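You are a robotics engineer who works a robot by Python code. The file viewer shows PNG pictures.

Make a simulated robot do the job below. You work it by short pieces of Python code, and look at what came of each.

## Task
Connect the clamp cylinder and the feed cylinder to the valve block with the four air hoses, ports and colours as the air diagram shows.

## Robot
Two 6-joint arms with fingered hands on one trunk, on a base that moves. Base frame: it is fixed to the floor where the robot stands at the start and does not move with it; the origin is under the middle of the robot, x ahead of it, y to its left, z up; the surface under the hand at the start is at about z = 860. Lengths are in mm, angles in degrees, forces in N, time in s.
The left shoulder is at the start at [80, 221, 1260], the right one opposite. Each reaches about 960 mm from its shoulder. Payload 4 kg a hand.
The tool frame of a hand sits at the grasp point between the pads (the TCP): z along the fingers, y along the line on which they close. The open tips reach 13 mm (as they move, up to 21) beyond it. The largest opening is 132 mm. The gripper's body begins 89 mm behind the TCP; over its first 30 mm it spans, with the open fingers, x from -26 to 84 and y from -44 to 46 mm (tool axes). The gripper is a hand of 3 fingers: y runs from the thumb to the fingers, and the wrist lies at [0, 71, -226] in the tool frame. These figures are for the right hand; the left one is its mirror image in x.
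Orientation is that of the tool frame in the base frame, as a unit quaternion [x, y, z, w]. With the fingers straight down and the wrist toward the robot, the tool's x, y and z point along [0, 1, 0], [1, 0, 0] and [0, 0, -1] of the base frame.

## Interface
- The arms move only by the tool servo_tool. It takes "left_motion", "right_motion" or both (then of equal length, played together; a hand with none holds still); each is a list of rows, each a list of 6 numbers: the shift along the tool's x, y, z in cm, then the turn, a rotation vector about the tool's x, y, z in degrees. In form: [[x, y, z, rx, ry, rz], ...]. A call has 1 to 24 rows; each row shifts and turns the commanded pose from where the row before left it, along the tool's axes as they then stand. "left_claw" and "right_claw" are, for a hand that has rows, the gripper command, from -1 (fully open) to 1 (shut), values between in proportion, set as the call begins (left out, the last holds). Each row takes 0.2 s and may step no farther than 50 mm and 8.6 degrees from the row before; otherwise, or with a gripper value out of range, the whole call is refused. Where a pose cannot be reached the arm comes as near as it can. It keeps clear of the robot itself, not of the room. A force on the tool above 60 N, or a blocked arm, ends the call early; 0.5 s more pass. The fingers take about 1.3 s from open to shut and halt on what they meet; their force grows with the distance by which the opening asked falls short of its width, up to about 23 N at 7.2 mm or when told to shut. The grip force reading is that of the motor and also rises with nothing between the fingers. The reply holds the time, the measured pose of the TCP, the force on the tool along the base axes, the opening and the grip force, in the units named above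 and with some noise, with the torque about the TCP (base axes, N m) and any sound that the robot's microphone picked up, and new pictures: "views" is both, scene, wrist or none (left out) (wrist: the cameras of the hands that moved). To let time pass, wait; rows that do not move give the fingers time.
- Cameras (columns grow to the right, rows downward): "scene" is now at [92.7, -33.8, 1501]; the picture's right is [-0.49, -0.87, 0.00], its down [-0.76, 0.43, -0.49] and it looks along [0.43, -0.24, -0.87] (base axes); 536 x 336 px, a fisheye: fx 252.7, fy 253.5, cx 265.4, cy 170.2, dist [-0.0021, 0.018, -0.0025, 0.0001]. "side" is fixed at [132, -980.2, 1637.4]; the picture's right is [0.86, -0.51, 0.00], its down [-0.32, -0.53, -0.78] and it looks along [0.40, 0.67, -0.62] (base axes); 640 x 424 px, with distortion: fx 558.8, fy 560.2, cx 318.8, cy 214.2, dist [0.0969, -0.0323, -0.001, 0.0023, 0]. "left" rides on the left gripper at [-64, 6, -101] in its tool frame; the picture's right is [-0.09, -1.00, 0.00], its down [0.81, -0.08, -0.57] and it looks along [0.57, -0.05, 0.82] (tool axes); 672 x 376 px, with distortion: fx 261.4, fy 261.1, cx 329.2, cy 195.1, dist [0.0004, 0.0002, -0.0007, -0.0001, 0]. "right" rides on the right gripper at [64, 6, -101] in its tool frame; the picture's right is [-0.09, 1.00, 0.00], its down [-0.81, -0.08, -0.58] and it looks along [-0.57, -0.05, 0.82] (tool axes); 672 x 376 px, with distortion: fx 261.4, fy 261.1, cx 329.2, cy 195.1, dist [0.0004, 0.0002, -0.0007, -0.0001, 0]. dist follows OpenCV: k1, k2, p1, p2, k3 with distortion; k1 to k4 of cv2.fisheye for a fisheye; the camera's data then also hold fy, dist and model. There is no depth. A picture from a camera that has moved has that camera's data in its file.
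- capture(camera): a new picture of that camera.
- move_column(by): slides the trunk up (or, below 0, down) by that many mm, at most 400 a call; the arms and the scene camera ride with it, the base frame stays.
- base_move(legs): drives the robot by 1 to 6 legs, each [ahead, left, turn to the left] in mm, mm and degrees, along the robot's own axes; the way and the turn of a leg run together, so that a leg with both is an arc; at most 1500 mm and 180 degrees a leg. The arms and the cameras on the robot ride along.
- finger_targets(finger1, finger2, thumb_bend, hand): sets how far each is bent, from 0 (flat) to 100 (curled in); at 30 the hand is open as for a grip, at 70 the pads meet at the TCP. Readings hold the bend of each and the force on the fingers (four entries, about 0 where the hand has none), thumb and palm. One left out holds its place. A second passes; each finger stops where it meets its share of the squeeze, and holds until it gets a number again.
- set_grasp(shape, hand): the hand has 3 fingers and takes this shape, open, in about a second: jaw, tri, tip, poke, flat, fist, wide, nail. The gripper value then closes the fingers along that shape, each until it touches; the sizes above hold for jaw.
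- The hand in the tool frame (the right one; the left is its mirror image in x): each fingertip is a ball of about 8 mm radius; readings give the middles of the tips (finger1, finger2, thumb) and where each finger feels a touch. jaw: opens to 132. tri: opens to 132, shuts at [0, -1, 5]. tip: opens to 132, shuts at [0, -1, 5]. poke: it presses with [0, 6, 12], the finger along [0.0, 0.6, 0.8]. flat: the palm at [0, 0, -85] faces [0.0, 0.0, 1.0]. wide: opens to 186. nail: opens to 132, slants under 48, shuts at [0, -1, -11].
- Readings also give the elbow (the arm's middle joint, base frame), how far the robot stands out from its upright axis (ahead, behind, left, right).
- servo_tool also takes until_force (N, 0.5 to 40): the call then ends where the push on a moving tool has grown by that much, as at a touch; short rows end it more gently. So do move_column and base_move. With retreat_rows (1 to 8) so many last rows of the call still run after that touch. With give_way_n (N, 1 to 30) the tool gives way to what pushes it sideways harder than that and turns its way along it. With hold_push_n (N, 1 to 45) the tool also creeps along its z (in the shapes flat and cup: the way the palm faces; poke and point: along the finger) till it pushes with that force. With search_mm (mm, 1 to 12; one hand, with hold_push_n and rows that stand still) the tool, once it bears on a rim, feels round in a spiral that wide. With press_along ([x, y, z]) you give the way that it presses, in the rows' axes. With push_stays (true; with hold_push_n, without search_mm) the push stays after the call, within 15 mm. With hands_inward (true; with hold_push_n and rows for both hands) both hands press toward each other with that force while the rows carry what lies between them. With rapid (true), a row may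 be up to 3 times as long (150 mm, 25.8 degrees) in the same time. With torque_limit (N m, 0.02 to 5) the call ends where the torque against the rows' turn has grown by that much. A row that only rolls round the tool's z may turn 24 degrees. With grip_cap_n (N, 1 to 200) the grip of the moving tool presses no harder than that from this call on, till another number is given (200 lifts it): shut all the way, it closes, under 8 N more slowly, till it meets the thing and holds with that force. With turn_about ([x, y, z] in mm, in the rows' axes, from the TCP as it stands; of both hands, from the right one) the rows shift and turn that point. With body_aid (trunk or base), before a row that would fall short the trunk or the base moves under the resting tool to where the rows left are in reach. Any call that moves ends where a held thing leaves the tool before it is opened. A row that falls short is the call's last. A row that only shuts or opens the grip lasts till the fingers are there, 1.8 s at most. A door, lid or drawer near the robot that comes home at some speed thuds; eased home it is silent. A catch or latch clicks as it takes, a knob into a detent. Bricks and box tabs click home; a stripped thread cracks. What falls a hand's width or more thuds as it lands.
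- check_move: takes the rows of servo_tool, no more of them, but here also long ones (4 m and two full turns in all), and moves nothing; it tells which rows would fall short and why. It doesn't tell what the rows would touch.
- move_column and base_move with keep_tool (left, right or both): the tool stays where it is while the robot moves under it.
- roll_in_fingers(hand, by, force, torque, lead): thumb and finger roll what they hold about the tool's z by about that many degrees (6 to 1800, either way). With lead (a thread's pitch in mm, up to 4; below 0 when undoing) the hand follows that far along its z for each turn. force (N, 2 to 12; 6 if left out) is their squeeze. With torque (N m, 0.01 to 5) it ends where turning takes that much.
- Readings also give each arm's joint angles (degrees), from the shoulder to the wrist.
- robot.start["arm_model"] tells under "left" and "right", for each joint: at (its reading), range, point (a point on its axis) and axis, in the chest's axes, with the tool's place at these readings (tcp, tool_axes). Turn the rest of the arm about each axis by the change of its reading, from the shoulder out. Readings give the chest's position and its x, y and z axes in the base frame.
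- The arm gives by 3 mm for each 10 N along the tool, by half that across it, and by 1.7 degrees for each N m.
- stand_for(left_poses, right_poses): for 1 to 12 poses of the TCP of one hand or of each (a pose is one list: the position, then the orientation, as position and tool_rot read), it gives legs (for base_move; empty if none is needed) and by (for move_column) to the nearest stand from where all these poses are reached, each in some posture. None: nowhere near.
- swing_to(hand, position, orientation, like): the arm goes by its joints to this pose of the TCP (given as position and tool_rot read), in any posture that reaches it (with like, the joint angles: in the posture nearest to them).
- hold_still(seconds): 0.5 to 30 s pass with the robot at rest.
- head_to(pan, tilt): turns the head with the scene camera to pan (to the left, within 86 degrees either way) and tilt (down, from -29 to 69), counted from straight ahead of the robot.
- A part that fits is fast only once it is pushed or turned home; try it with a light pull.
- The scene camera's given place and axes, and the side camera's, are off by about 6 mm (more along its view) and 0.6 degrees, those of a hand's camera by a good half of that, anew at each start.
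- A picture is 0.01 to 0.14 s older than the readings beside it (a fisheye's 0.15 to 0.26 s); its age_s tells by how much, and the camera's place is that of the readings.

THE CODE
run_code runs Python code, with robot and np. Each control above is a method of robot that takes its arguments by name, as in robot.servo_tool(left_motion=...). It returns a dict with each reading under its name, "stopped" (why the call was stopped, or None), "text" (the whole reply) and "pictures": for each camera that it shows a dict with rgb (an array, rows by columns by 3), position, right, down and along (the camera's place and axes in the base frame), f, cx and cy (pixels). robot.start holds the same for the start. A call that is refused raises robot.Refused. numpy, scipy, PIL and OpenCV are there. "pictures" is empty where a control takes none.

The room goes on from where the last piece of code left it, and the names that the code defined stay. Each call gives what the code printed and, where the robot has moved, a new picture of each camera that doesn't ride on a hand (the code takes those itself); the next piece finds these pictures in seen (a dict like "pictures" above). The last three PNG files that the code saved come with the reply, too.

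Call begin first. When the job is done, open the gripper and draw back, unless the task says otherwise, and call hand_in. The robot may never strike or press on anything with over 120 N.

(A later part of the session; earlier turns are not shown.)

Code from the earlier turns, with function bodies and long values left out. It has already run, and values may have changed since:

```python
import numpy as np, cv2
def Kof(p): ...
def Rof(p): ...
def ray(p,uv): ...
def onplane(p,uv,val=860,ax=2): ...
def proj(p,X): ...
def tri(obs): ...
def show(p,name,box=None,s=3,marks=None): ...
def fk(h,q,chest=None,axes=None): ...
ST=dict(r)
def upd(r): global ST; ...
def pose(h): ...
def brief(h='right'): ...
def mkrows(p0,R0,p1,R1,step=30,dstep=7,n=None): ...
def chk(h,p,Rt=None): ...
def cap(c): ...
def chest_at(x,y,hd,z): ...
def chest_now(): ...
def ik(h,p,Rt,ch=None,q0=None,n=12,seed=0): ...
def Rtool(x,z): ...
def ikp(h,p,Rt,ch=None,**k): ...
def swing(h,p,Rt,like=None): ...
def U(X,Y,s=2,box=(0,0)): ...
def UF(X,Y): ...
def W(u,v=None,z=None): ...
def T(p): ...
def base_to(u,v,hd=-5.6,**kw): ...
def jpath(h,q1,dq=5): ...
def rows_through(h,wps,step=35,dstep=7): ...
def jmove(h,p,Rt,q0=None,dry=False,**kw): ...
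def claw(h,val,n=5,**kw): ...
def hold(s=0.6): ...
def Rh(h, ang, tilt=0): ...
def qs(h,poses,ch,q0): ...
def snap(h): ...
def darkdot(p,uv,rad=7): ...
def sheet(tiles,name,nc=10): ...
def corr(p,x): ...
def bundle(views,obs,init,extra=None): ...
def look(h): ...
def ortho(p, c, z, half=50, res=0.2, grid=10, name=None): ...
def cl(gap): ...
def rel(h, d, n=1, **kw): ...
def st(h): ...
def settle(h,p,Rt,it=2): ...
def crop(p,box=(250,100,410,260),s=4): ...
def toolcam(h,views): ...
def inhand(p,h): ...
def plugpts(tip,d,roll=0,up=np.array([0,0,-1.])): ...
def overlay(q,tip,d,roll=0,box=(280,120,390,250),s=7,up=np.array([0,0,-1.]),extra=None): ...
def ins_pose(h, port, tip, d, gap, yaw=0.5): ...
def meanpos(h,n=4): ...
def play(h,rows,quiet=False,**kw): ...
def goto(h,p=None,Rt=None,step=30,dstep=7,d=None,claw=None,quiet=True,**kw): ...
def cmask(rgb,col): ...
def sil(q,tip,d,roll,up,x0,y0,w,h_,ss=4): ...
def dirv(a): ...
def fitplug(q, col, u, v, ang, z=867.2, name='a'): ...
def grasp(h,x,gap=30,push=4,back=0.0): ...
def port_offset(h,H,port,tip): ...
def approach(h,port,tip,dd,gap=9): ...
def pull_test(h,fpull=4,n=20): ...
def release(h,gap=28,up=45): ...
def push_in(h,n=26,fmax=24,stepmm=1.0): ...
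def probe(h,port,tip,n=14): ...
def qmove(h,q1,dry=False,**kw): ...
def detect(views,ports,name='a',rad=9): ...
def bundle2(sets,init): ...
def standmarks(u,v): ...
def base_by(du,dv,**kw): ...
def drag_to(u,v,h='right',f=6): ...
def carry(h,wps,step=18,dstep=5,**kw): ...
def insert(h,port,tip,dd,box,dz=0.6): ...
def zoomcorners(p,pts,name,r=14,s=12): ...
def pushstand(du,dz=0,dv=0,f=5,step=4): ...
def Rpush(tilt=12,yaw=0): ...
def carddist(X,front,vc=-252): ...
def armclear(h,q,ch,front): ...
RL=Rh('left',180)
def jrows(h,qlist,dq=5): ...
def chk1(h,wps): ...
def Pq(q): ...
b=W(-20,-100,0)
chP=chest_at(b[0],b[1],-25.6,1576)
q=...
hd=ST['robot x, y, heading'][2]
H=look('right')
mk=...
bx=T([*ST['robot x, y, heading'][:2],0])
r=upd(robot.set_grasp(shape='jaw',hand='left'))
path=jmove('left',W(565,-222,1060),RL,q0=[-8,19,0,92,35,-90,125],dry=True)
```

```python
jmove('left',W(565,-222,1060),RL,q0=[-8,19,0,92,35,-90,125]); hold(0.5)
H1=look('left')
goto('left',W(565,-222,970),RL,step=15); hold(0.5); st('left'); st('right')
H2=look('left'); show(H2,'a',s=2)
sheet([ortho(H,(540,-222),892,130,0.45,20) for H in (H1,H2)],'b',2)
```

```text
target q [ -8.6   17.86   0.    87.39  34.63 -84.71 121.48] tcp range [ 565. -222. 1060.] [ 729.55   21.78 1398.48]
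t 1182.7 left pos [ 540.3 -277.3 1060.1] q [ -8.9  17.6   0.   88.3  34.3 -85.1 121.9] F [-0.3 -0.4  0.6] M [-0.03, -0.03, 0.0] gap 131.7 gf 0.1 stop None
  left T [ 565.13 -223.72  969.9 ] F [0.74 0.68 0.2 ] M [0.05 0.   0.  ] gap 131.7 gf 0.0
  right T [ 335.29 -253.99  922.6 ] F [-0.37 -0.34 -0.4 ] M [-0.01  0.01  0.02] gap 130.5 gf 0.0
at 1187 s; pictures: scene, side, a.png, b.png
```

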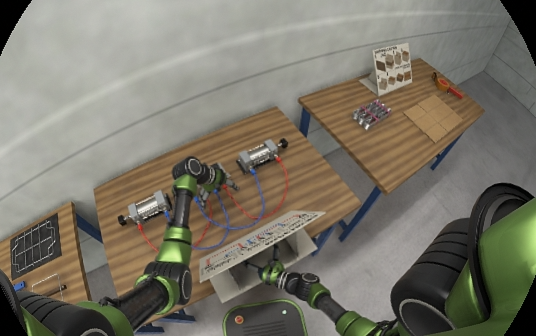

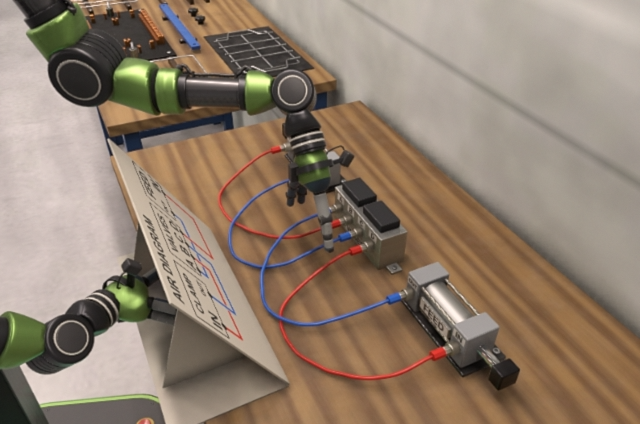

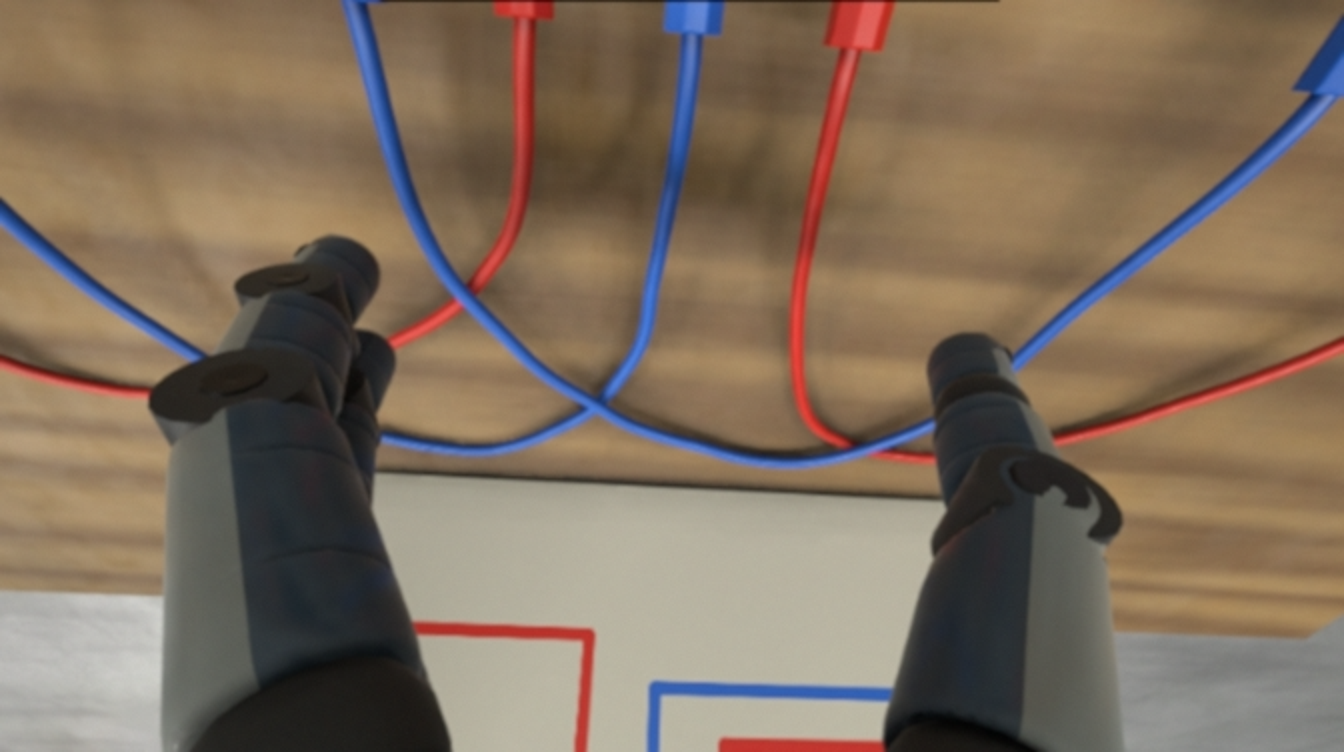

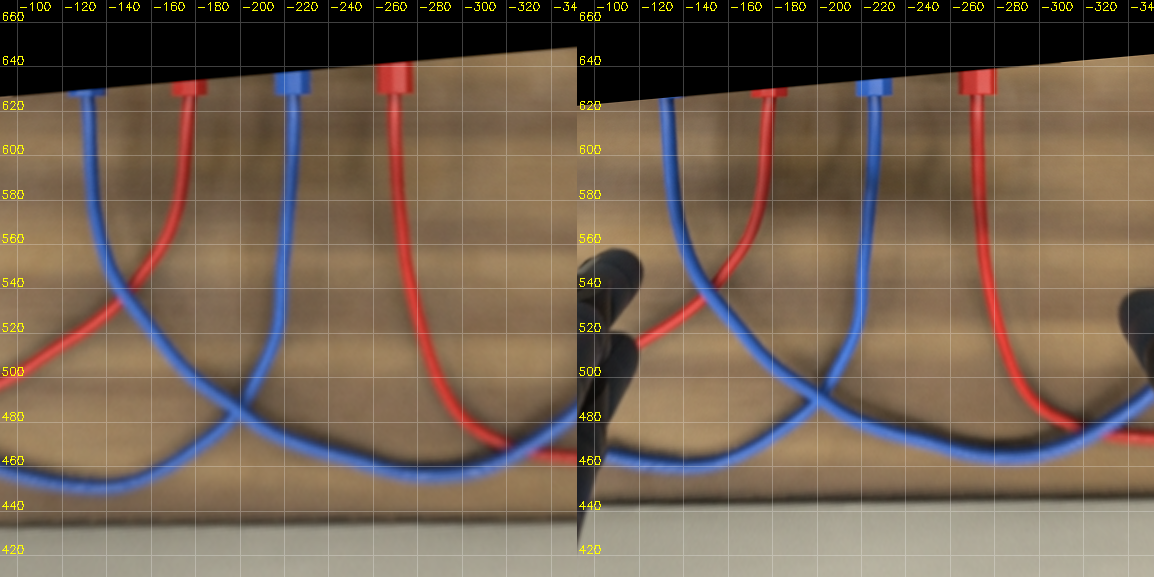

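```python
goto('left',W(578,-224.5,925),RL,step=12,claw=cl(122)); hold(0.7); st('left'); print(ST['left_fingertips'])
Ha=look('left')
r=goto('left',W(578,-224.5,883),RL,step=6,until_force=3); hold(0.5); st('left'); print(ST['left_fingertips'],ST['left_finger forces'],ST['left_joint angles'])
Hb=look('left')
sheet([crop(H,(0,0,672,376),1) for H in (Ha,Hb)],'a',1)
p0,R0=pose('left'); print([T(p0+R0.apply(t)).round() for t in ST['left_fingertips']])
```

```text
left T [ 577.87 -223.48  923.8 ] F [0.17 0.32 0.3 ] M [-0.01 -0.03  0.03] gap 121.0 gf 0.0
[[-12.8, 69.0, 4.4], [11.9, 69.6, 5.0], [0.4, -70.4, 4.6]]
  left T [ 578.69 -224.7   884.6 ] F [ 0.56 -0.55  0.  ] M [-0.04  0.02 -0.01] gap 121.0 gf 0.0
[[-12.8, 69.0, 4.4], [11.9, 69.6, 5.0], [0.4, -70.4, 4.6]] [0.0, 0.0, 0.0, 0.0, 0.0, 0.0] [-8.1, 23.6, 0.0, 49.4, 41.4, -59.1, 100.1]
[array([ 592., -156.,  880.]), array([ 567., -155.,  880.]), array([ 578., -295.,  880.])]
at 1192 s; pictures: scene, side, a.png
```

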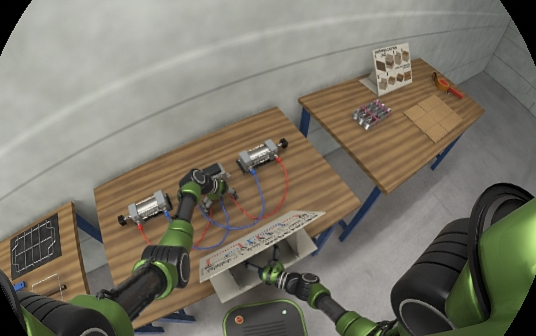

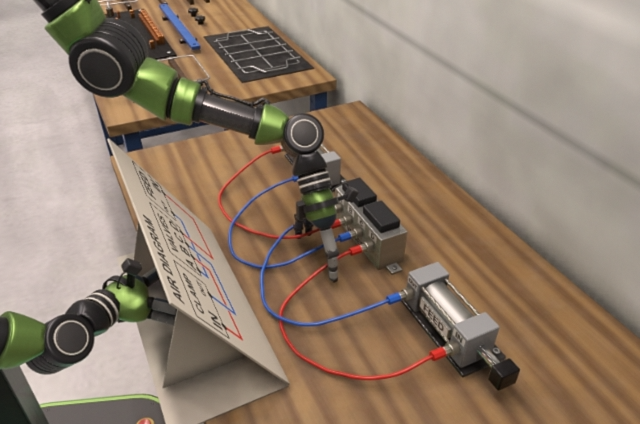

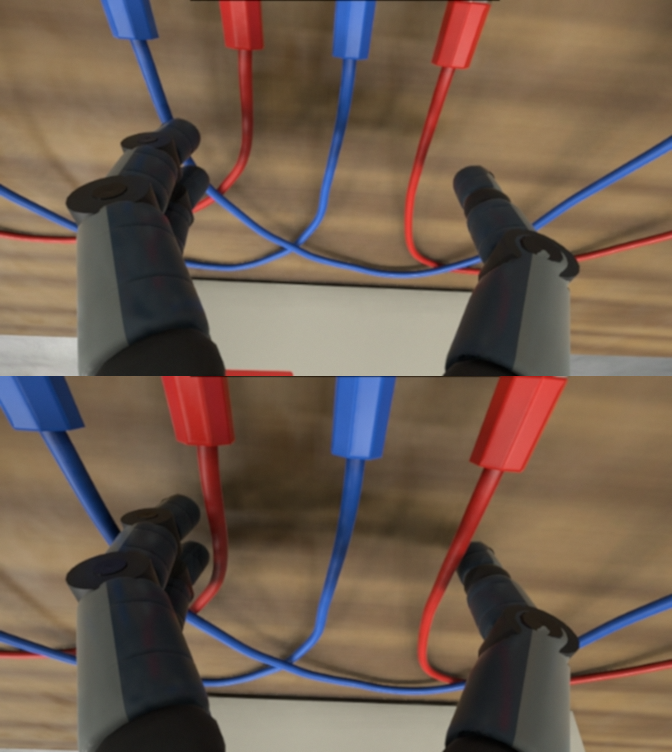

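```python
ims=[]
def tipsT(h): 
    p0,R0=pose(h); return [T(p0+R0.apply(t)).round() for t in ST[h+'_fingertips']]
goto('left',W(576,-223,882.5),RL,step=3)
for g in (95,70):
    claw('left',cl(g),4); st('left'); print(tipsT('left'),ST['left_finger forces']); ims.append(look('left'))
sheet([crop(H,(130,0,550,376),1.6) if False else cv2.resize(H['rgb'][:,130:550],None,fx=1.6,fy=1.6) for H in ims],'a',2)
```

```text
left T [ 575.6 -222.9  881.1] F [-0.68  0.84  0.4 ] M [ 0.01 -0.01  0.01] gap 95.0 gf 0.0
[array([ 588., -167.,  875.]), array([ 563., -166.,  876.]), array([ 576., -280.,  877.])] [0.0, 0.1, 0.0, 0.1, 0.1, 0.0]
  left T [ 575.5  -222.91  881.1 ] F [-1.33 -0.83  0.3 ] M [ 0.   -0.02 -0.02] gap 71.7 gf 0.1
[array([ 588., -181.,  876.]), array([ 563., -180.,  876.]), array([ 575., -268.,  878.])] [0.0, 0.1, 0.1, 0.0, 0.0, 0.0]
at 1198 s; pictures: scene, side, a.png
```

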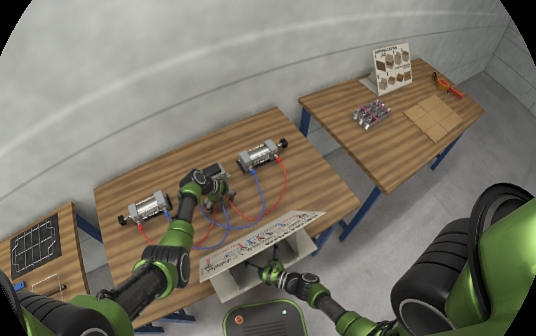

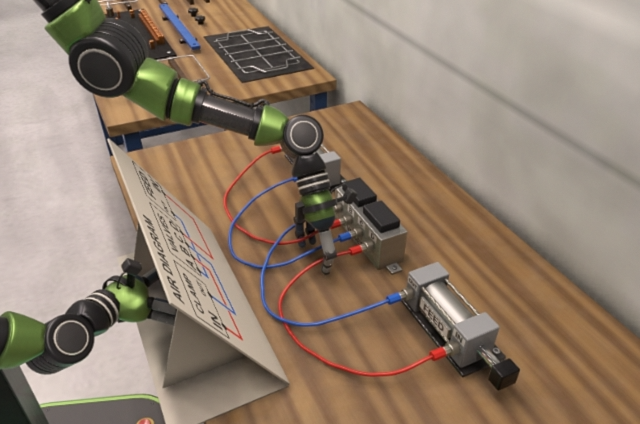

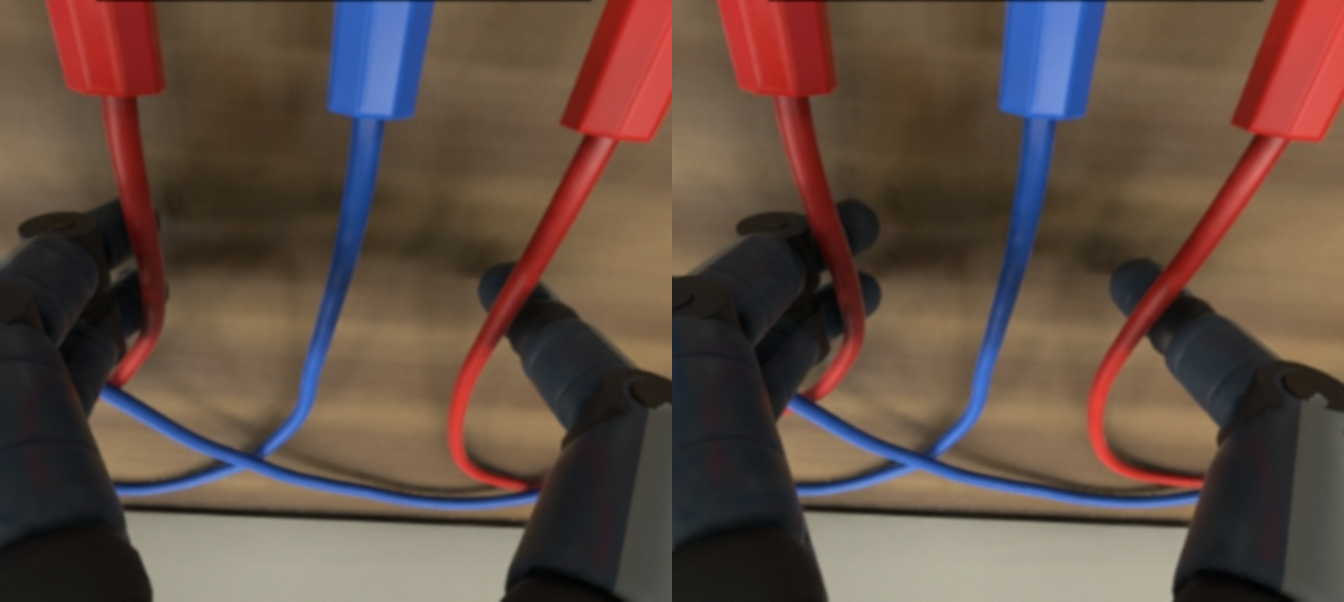

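```python
ims=[]
goto('left',W(567,-222,877),RL,step=3,until_force=3)
for g in (35,5):
    claw('left',cl(g),4); st('left'); print(tipsT('left'),ST['left_finger forces']); ims.append(look('left'))
sheet([cv2.resize(H['rgb'][:,130:550],None,fx=1.6,fy=1.6) for H in ims],'a',2)
```

```text
left T [ 567.86 -220.84  877.5 ] F [ 0.2  -0.99  0.2 ] M [-0.02 -0.01 -0.03] gap 34.6 gf 0.1
[array([ 580., -196.,  872.]), array([ 557., -195.,  873.]), array([ 568., -249.,  873.])] [0.0, 0.1, 0.2, 0.0, 0.0, 0.0]
  left T [ 567.44 -221.69  877.5 ] F [0.38 0.24 0.2 ] M [ 0.    0.   -0.01] gap 6.7 gf 0.1
[array([ 580., -211.,  873.]), array([ 555., -211.,  872.]), array([ 567., -235.,  874.])] [0.0, 0.0, 0.0, 0.0, 0.0, 0.0]
at 1205 s; pictures: scene, side, a.png
```

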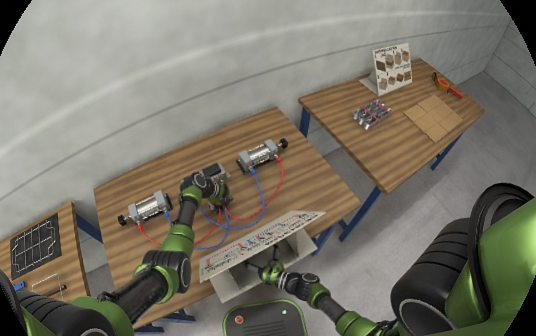

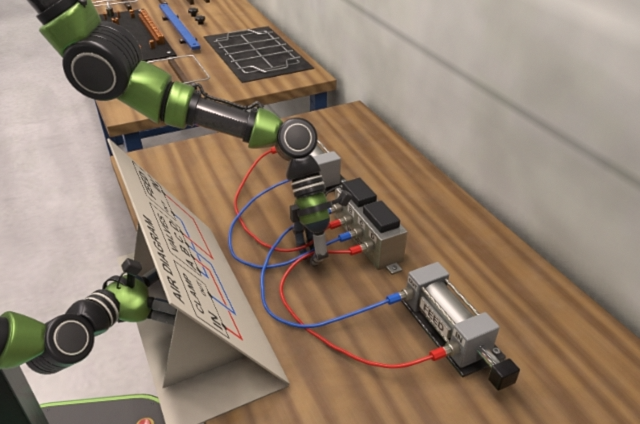

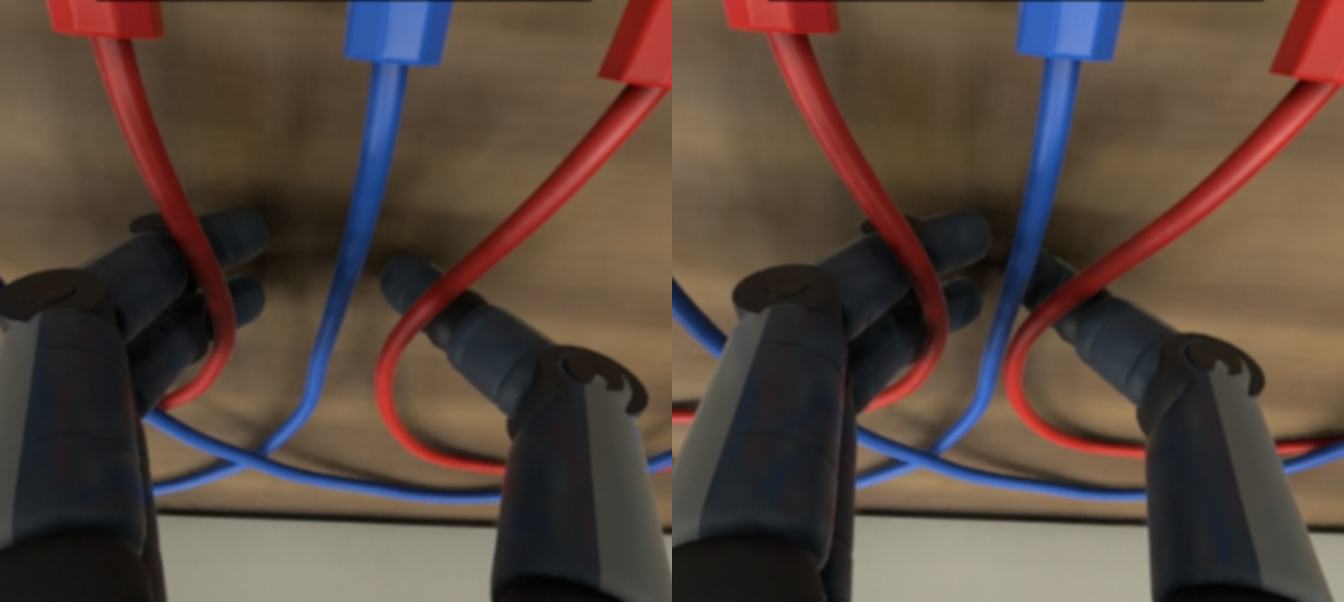

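```python
claw('left',1,4); st('left'); print(ST['left_fingertips'])
ims=[]
for z,u in ((910,565),(940,565)):
    r=goto('left',W(u,-222,z),RL,step=5,until_force=4); hold(1); st('left'); ims.append((look('left'),cap('side')))
sheet([cv2.resize(H['rgb'][:,100:580],(680,532)) for H,_ in ims]+[cv2.resize(S_['rgb'][130:396,160:500],(680,532)) for _,S_ in ims],'a',2)
```

```text
left T [ 567.91 -221.34  878.8 ] F [ 2.64 -0.24  1.2 ] M [ 0.01  0.03 -0.02] gap 0.0 gf 23.1
[[-11.7, 2.3, 4.7], [12.1, 2.6, 4.9], [0.2, -0.2, 2.4]]
  >> ["stopped in row 7 (left hand): the force on the tool changed by as much as was asked; the commanded pose now lies on the row's line, as far along as the tool got"]
  left T [ 565.25 -222.91  906.1 ] F [-0.8   2.03 -0.2 ] M [-0.05 -0.    0.02] gap 0.0 gf 23.2
  >> ["stopped in row 3 (left hand): the force on the tool changed by as much as was asked; the commanded pose now lies on the row's line, as far along as the tool got"]
  left T [ 563.26 -222.1   908.5 ] F [ 0.03  0.71 -2.9 ] M [-0.    0.01 -0.03] gap 0.0 gf 22.8
at 1213 s; pictures: scene, side, a.png
```

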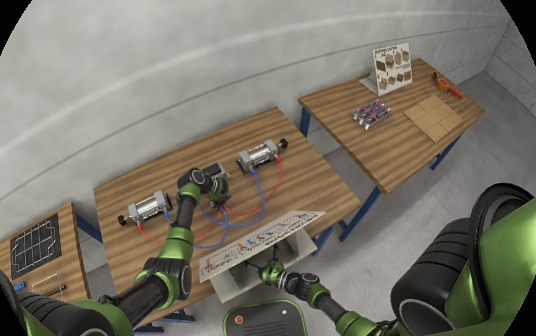

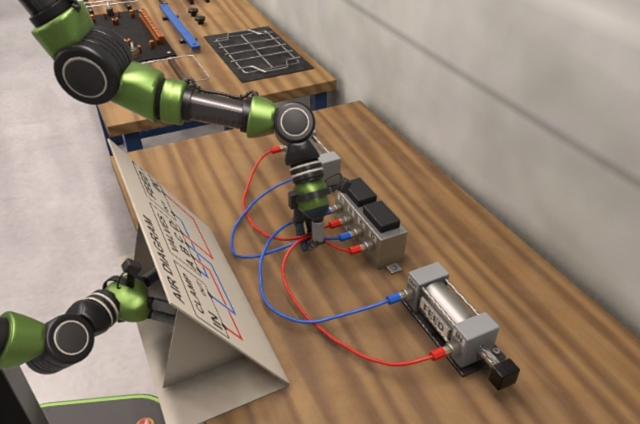

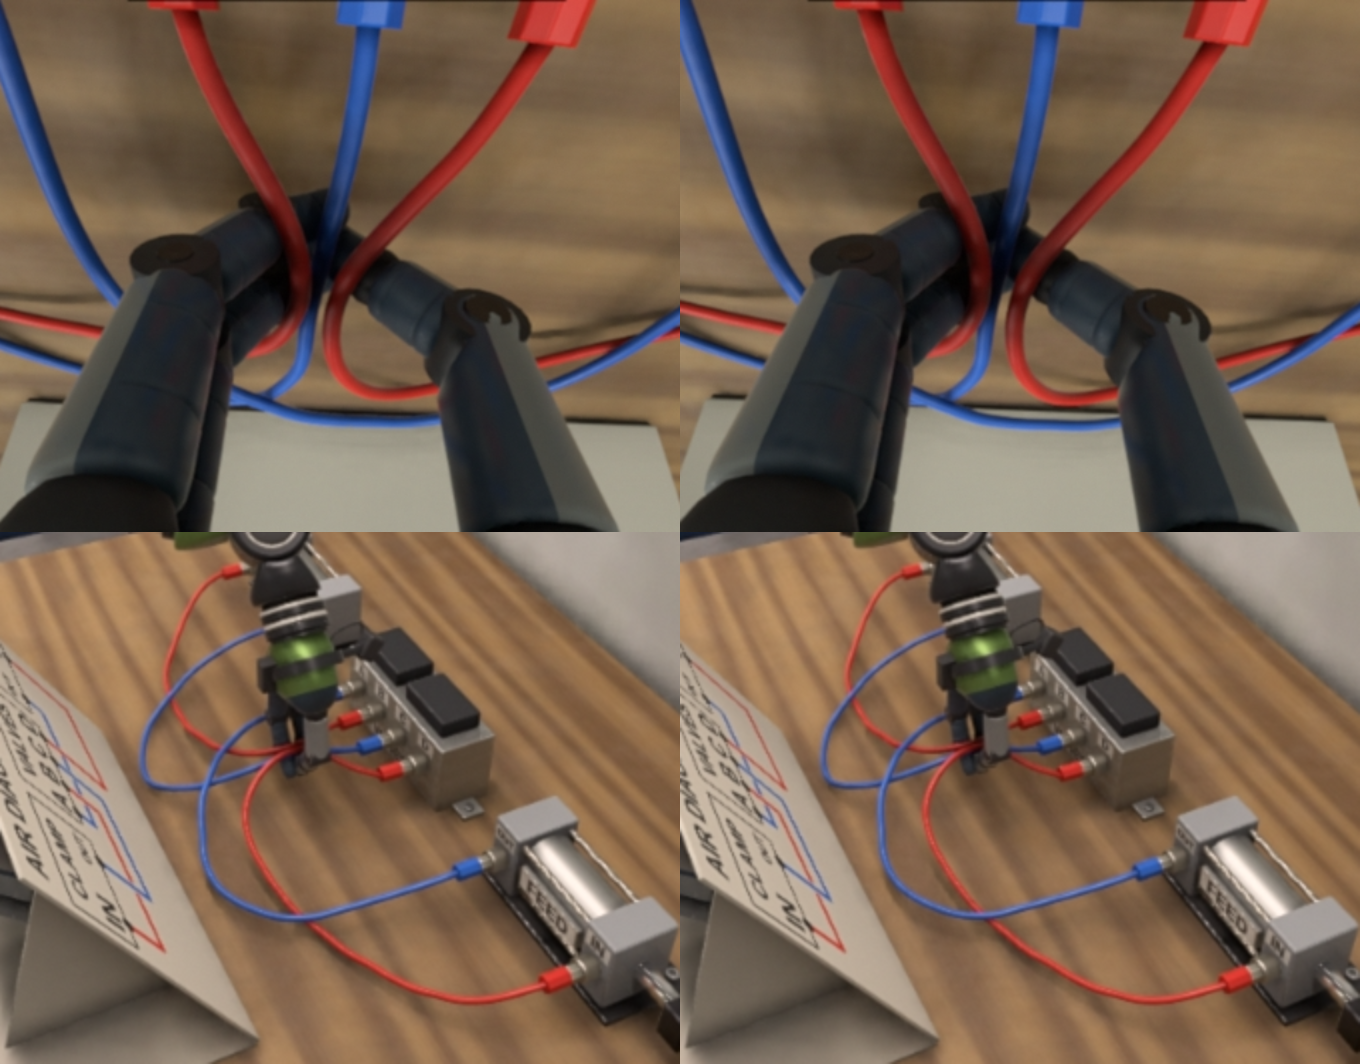

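```python
goto('left',W(566,-222,900),RL,step=4); print({k:ST[k] for k in ST if k.startswith('left') and 'bend' in k})
r=upd(robot.finger_targets(finger1=69.5,finger2=69.5,thumb_bend=69.5,hand='left')); st('left'); print(ST['left_fingertips'],ST['left_finger forces'],{k:ST[k] for k in ST if k.startswith('left') and 'bend' in k})
H=look('left'); show(H,'a',box=(200,60,480,330),s=4)
```

```text
{'left_bend': [72.0, 72.0, 70.0]}
  left T [ 565.05 -223.93  900.7 ] F [-3.21 -0.01 -1.3 ] M [ 0.03 -0.06  0.04] gap 8.5 gf 0.1
[[-10.9, 10.1, 4.3], [12.2, 10.0, 4.5], [-1.0, -11.1, 4.1]] [0.1, 0.0, 0.0, 0.0, 0.0, 0.0] {'left_bend': [69.0, 69.0, 69.0]}
at 1215 s; pictures: scene, side, a.png
```

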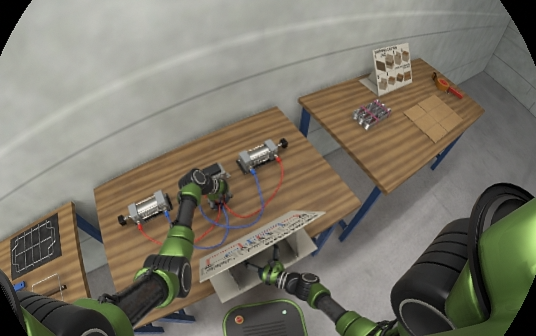

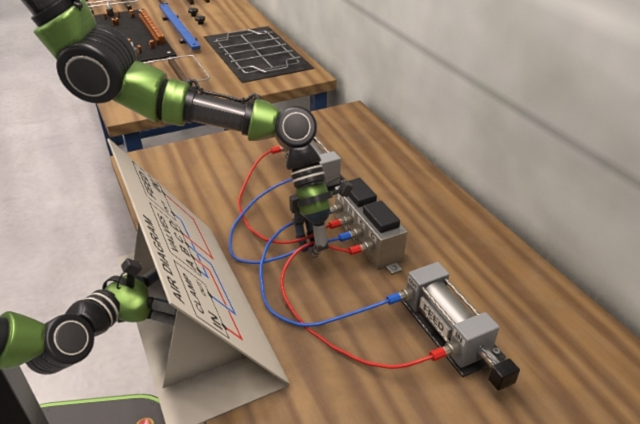

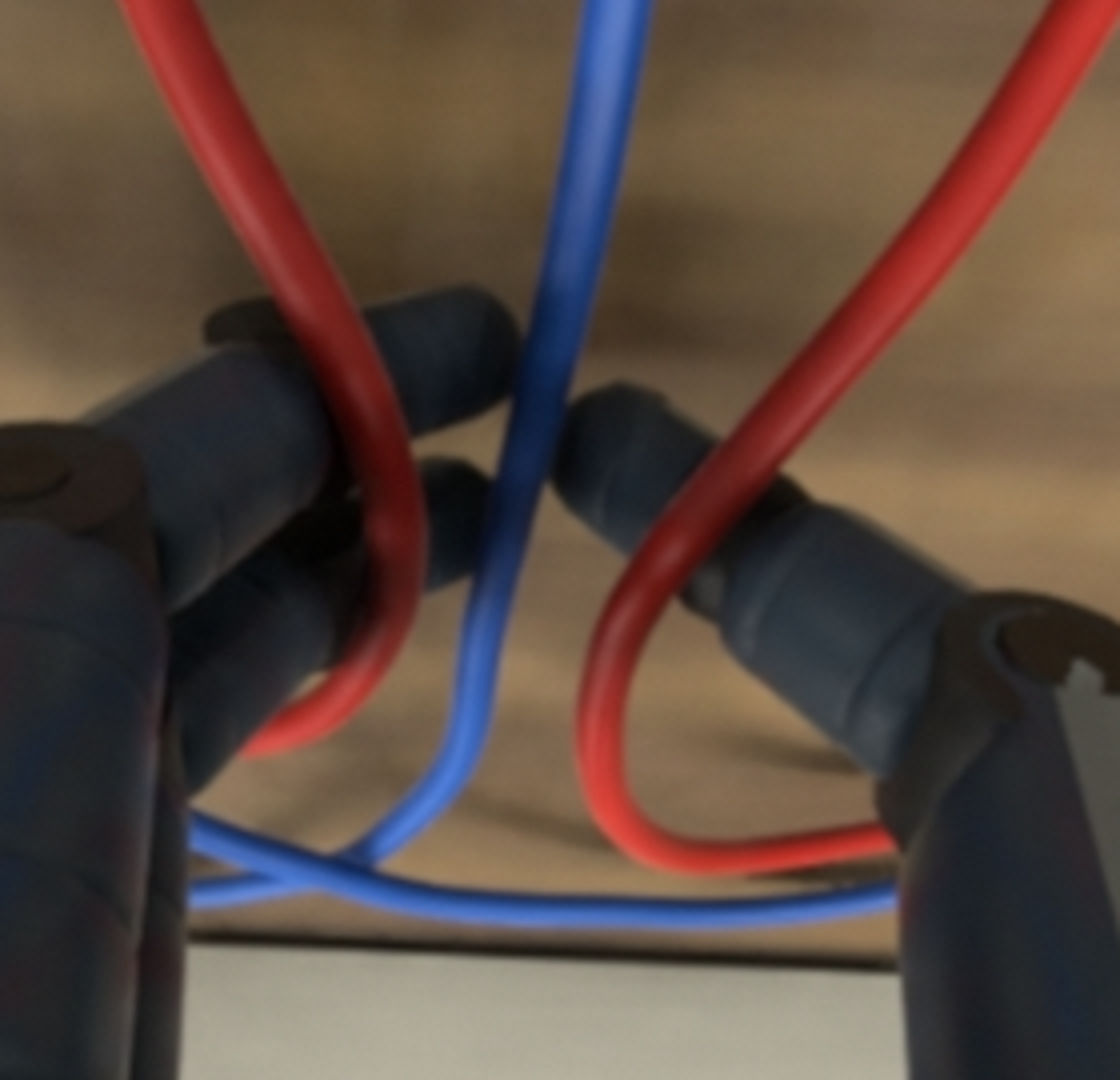

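```python
goto('left',W(568,-223,879),RL,step=5); hold(0.5); st('left')
r=upd(robot.finger_targets(finger1=70.5,finger2=70.5,thumb_bend=70.5,hand='left')); hold(0.5); st('left'); print(ST['left_fingertips'],ST['left_finger forces'],ST['left_bend'])
Ha=look('left')
r=goto('left',W(568,-223,912),RL,step=5,until_force=5); hold(1); st('left'); print(ST['left_fingertips'],ST['left_finger forces'])
Hb=look('left')
sheet([crop(H,(220,40,460,330),3) for H in (Ha,Hb)],'a',2)
```

```text
left T [ 570.93 -221.44  880.8 ] F [-1.83  0.22  0.  ] M [-0.01 -0.02  0.04] gap 8.8 gf 0.1
  left T [ 571.13 -221.42  880.8 ] F [-0.01  0.1  -0.1 ] M [ 0.   -0.02 -0.01] gap 6.8 gf 0.1
[[-12.1, 9.1, 4.7], [12.2, 9.0, 5.4], [0.4, -10.1, 4.0]] [0.0, 0.1, 0.0, 0.1, 0.0, 0.1] [69.0, 70.0, 70.0]
  >> ["stopped in row 7 (left hand): the force on the tool changed by as much as was asked; the commanded pose now lies on the row's line, as far along as the tool got"]
  left T [ 568.05 -221.73  910.  ] F [ 0.94  0.69 -2.5 ] M [-0.07  0.03 -0.02] gap 8.6 gf 0.1
[[-12.5, 9.9, 6.2], [11.6, 8.0, 4.7], [-0.2, -9.2, 5.8]] [0.0, 0.1, 0.0, 0.1, 0.1, 0.0]
at 1223 s; pictures: scene, side, a.png
```

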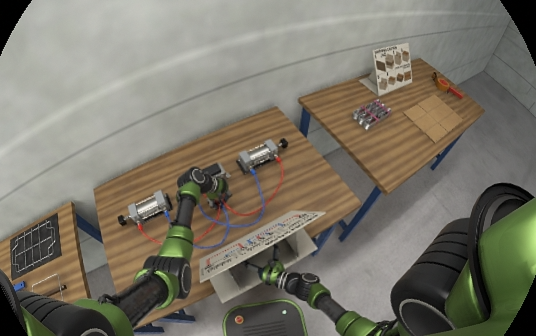

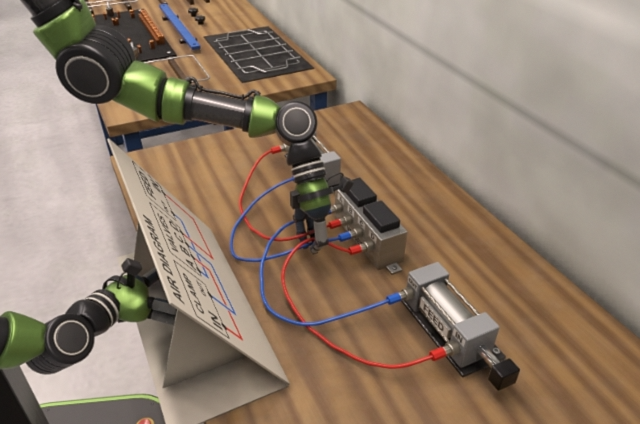

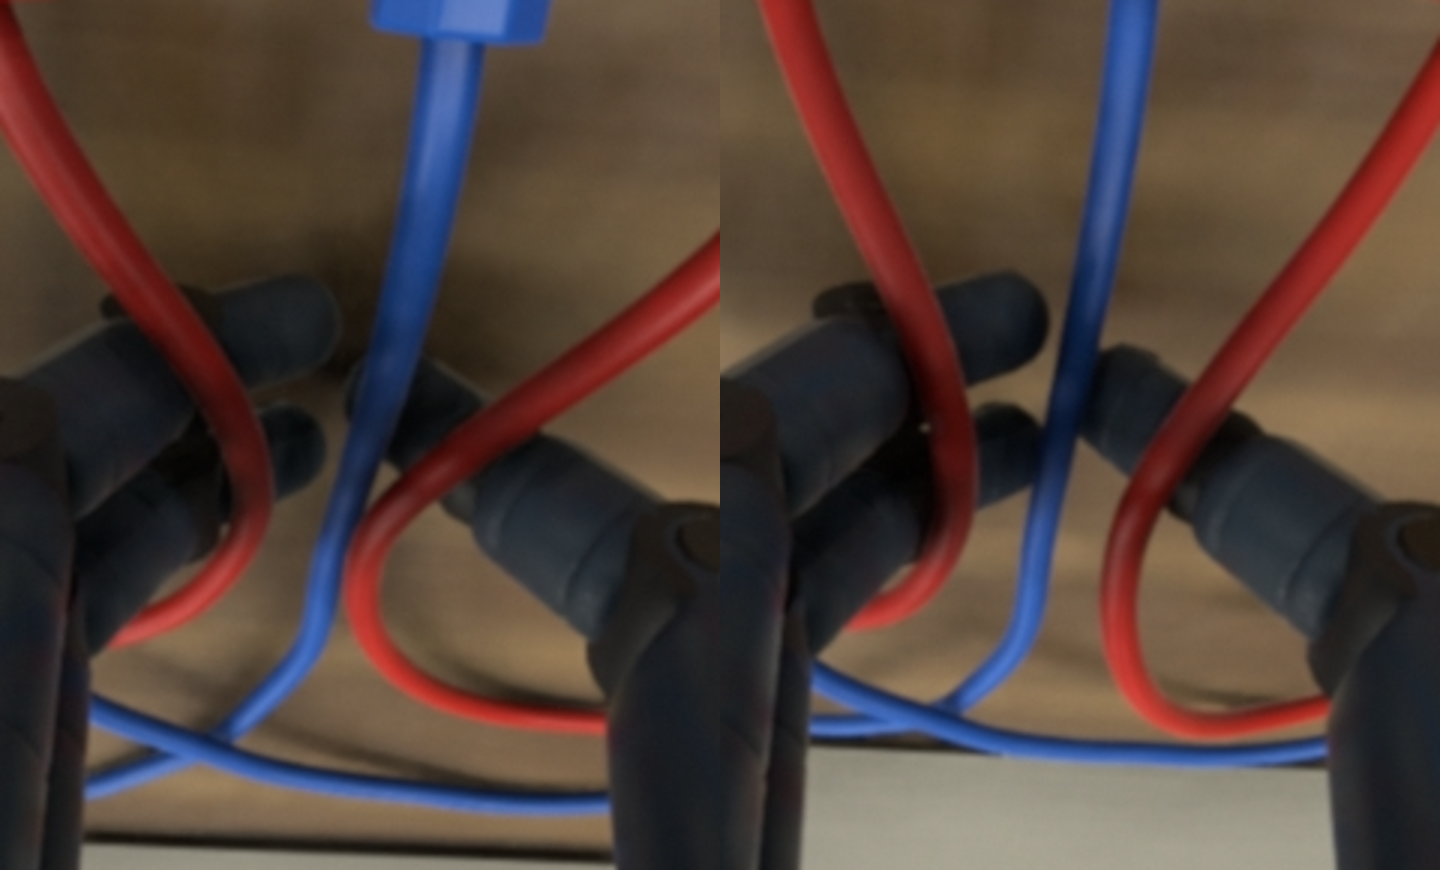

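```python
goto('left',W(568,-223,882),RL,step=5)
r=upd(robot.finger_targets(finger1=73,finger2=73,thumb_bend=73,hand='left')); hold(0.5); st('left'); print(ST['left_fingertips'],ST['left_bend'])
r=goto('left',W(538,-222,880),RL,step=4,until_force=7); hold(1); st('left')
Ha=look('left'); Sa=cap('side')
r=goto('left',W(540,-222,920),RL,step=5,until_force=7); hold(1); st('left'); print(ST['left_fingertips'],ST['left_finger forces'])
Hb=look('left'); Sb=cap('side')
sheet([cv2.resize(H['rgb'][:,100:580],(680,532)) for H in (Ha,Hb)]+[cv2.resize(S_['rgb'][130:396,160:500],(680,532)) for S_ in (Sa,Sb)],'a',2)
```

```text
>> ['stopped in row 6 (left hand): the held thing left the tool; the commanded pose is now the measured one']
  left T [ 566.83 -223.65  886.3 ] F [ 0.64 -0.34  0.3 ] M [-0.02  0.02  0.02] gap 1.2 gf 0.1
[[-11.3, 5.3, 2.0], [11.7, 3.8, 1.8], [0.0, -7.5, 3.1]] [72.0, 72.0, 73.0]
  left T [ 539.85 -221.08  881.6 ] F [4.06 0.6  0.4 ] M [-0.04  0.11 -0.07] gap 0.8 gf 0.1
  >> ['stopped in row 8 (left hand): the held thing left the tool; the commanded pose is now the measured one']
  left T [ 540.57 -222.31  905.7 ] F [-0.27  0.68 -2.  ] M [-0.    0.01 -0.01] gap 0.9 gf 0.1
[[-12.1, 4.8, 2.3], [11.7, 3.8, 1.8], [0.0, -7.5, 3.1]] [0.0, 0.1, 0.1, 0.1, 0.0, 0.0]
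at 1233 s; pictures: scene, side, a.png
```

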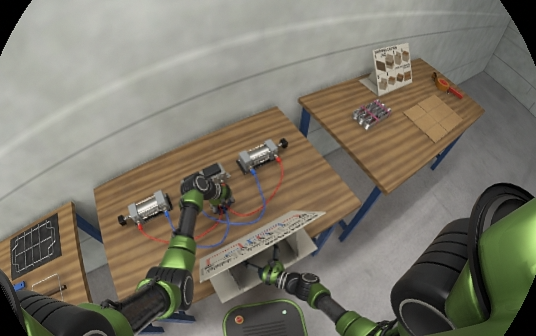

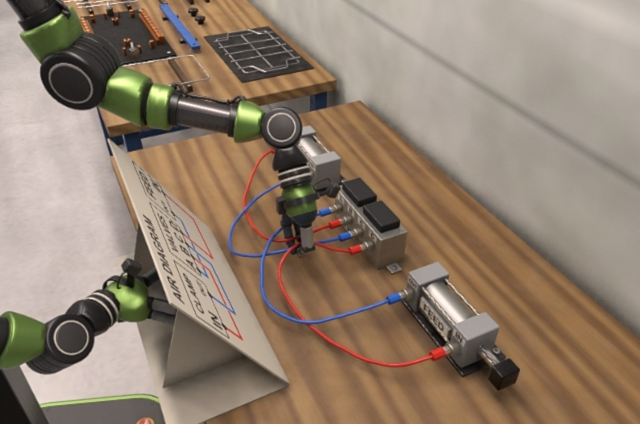

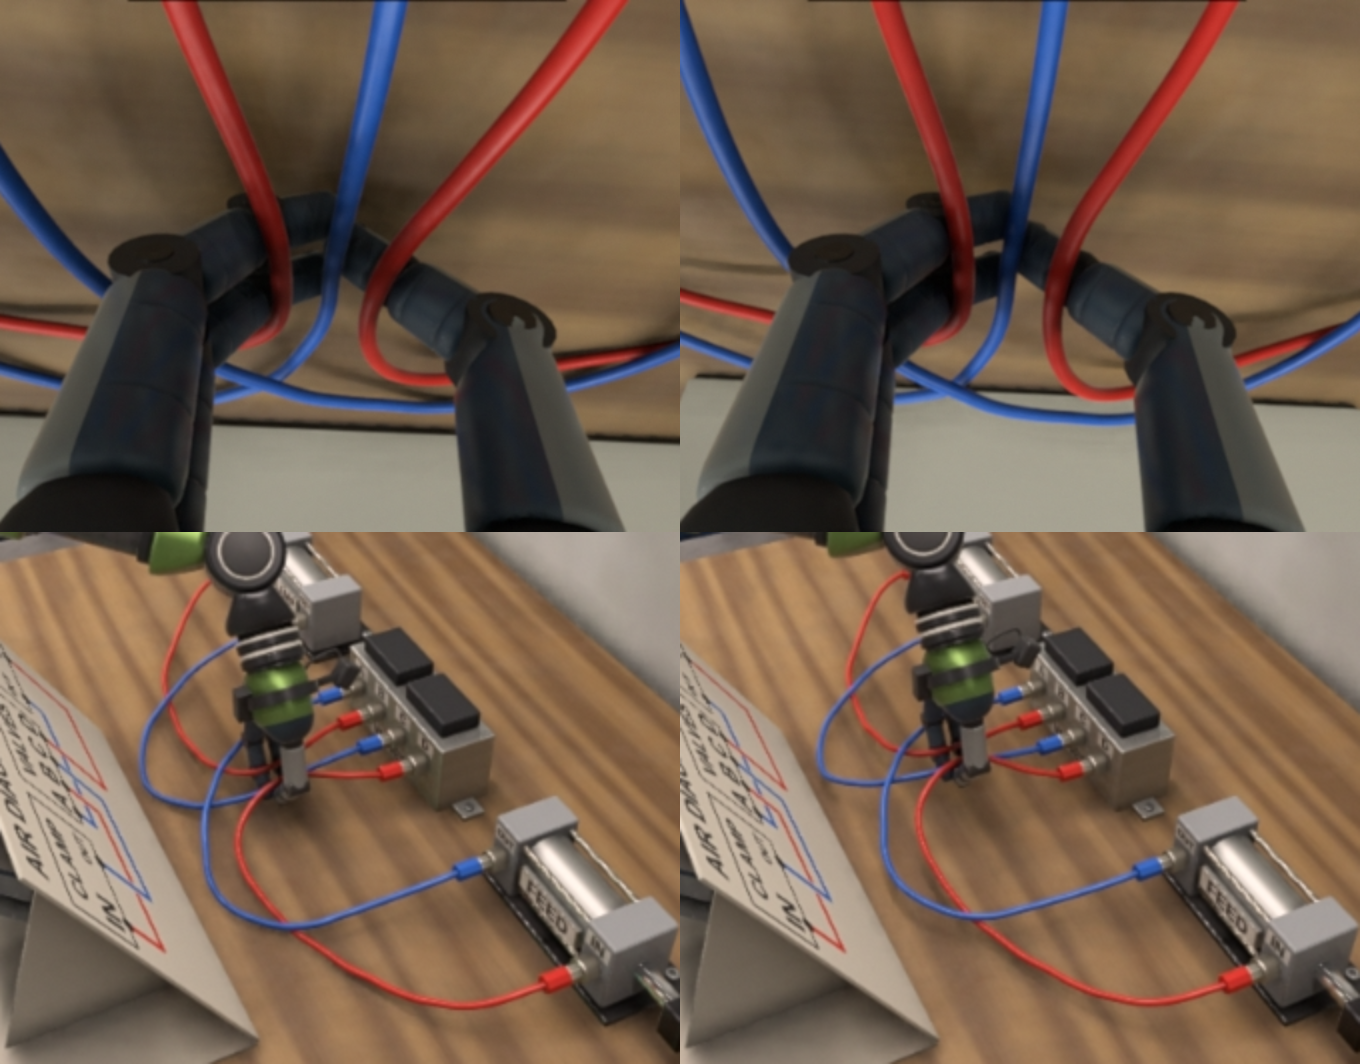

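```python
def creep(h,p,Rt,f=7,step=5,tries=5):
    for i in range(tries):
        r=goto(h,p,Rt,step=step,until_force=f)
        if not (r['stopped'] and 'left the tool' in r['stopped']): break
    hold(0.7); st(h); return r
ims=[]
for u,z in ((549,930),(565,955)):
    creep('left',W(u,-222,z),RL); ims.append((look('left'),cap('side')))
sheet([cv2.resize(H['rgb'][:,100:580],(680,532)) for H,_ in ims]+[cv2.resize(S_['rgb'][130:396,160:500],(680,532)) for _,S_ in ims],'a',2)
```

```text
>> ['stopped in row 6 (left hand): the held thing left the tool; the commanded pose is now the measured one']
  left T [ 549.98 -221.89  929.1 ] F [ 0.93 -0.31 -4.4 ] M [-0.02  0.13  0.  ] gap 1.4 gf 0.1
  left T [ 564.74 -220.74  951.8 ] F [ 2.72  0.97 -2.9 ] M [-0.07  0.17 -0.02] gap 2.8 gf 0.1
at 1240 s; pictures: scene, side, a.png
```

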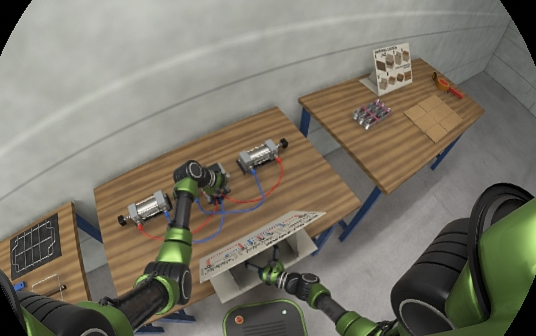

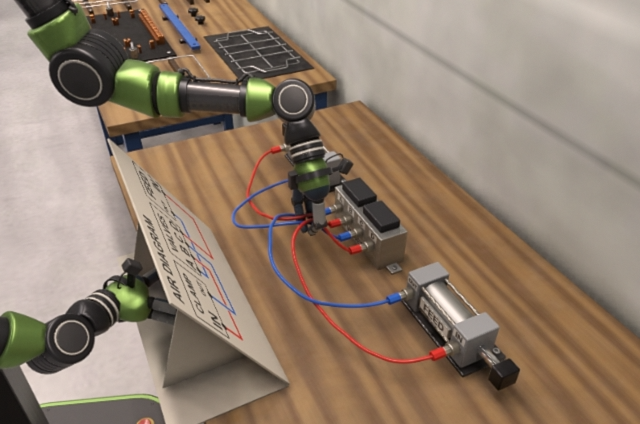

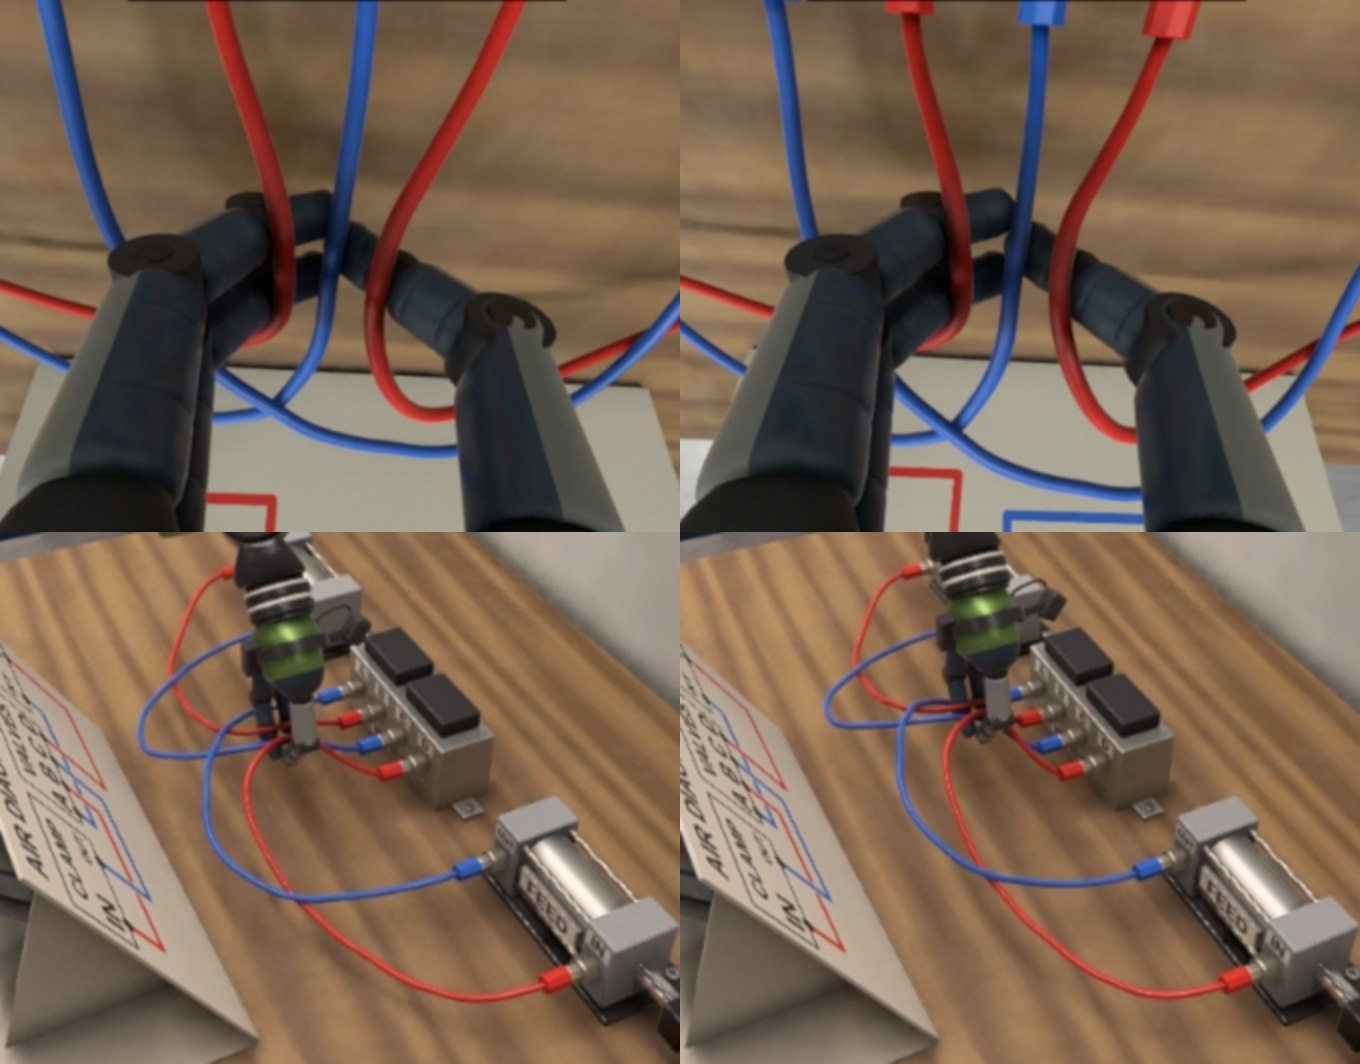

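```python
creep('left',W(580,-221,966),RL)
r=goto('right',W(352,-252,916),Rpush(12),step=6,until_force=4); st('right')
r=goto('right',W(400,-252,916),Rpush(12),step=4,until_force=6); hold(0.7); st('right'); st('left')
Sa=cap('side')
sheet([cv2.resize(Sa['rgb'][100:424,100:520],None,fx=2.5,fy=2.5,interpolation=cv2.INTER_CUBIC)],'a',1)
```

```text
>> ["stopped in row 3 (left hand): the force on the tool changed by as much as was asked; the commanded pose now lies on the row's line, as far along as the tool got"]
  left T [ 565.67 -221.06  953.1 ] F [ 0.2   1.02 -5.3 ] M [-0.05  0.12 -0.04] gap 2.7 gf 0.0
  right T [ 353.96 -252.87  914.8 ] F [-1.06 -0.51 -1.1 ] M [-0.01  0.02  0.  ] gap 130.5 gf 0.2
  right T [ 400.61 -251.01  917.3 ] F [-0.29 -0.13 -0.2 ] M [-0.01  0.03 -0.02] gap 130.1 gf 0.0
  left T [ 565.61 -220.46  952.8 ] F [-0.15  0.49 -5.7 ] M [-0.04  0.1  -0.01] gap 2.8 gf 0.2
at 1246 s; pictures: scene, side, a.png
```

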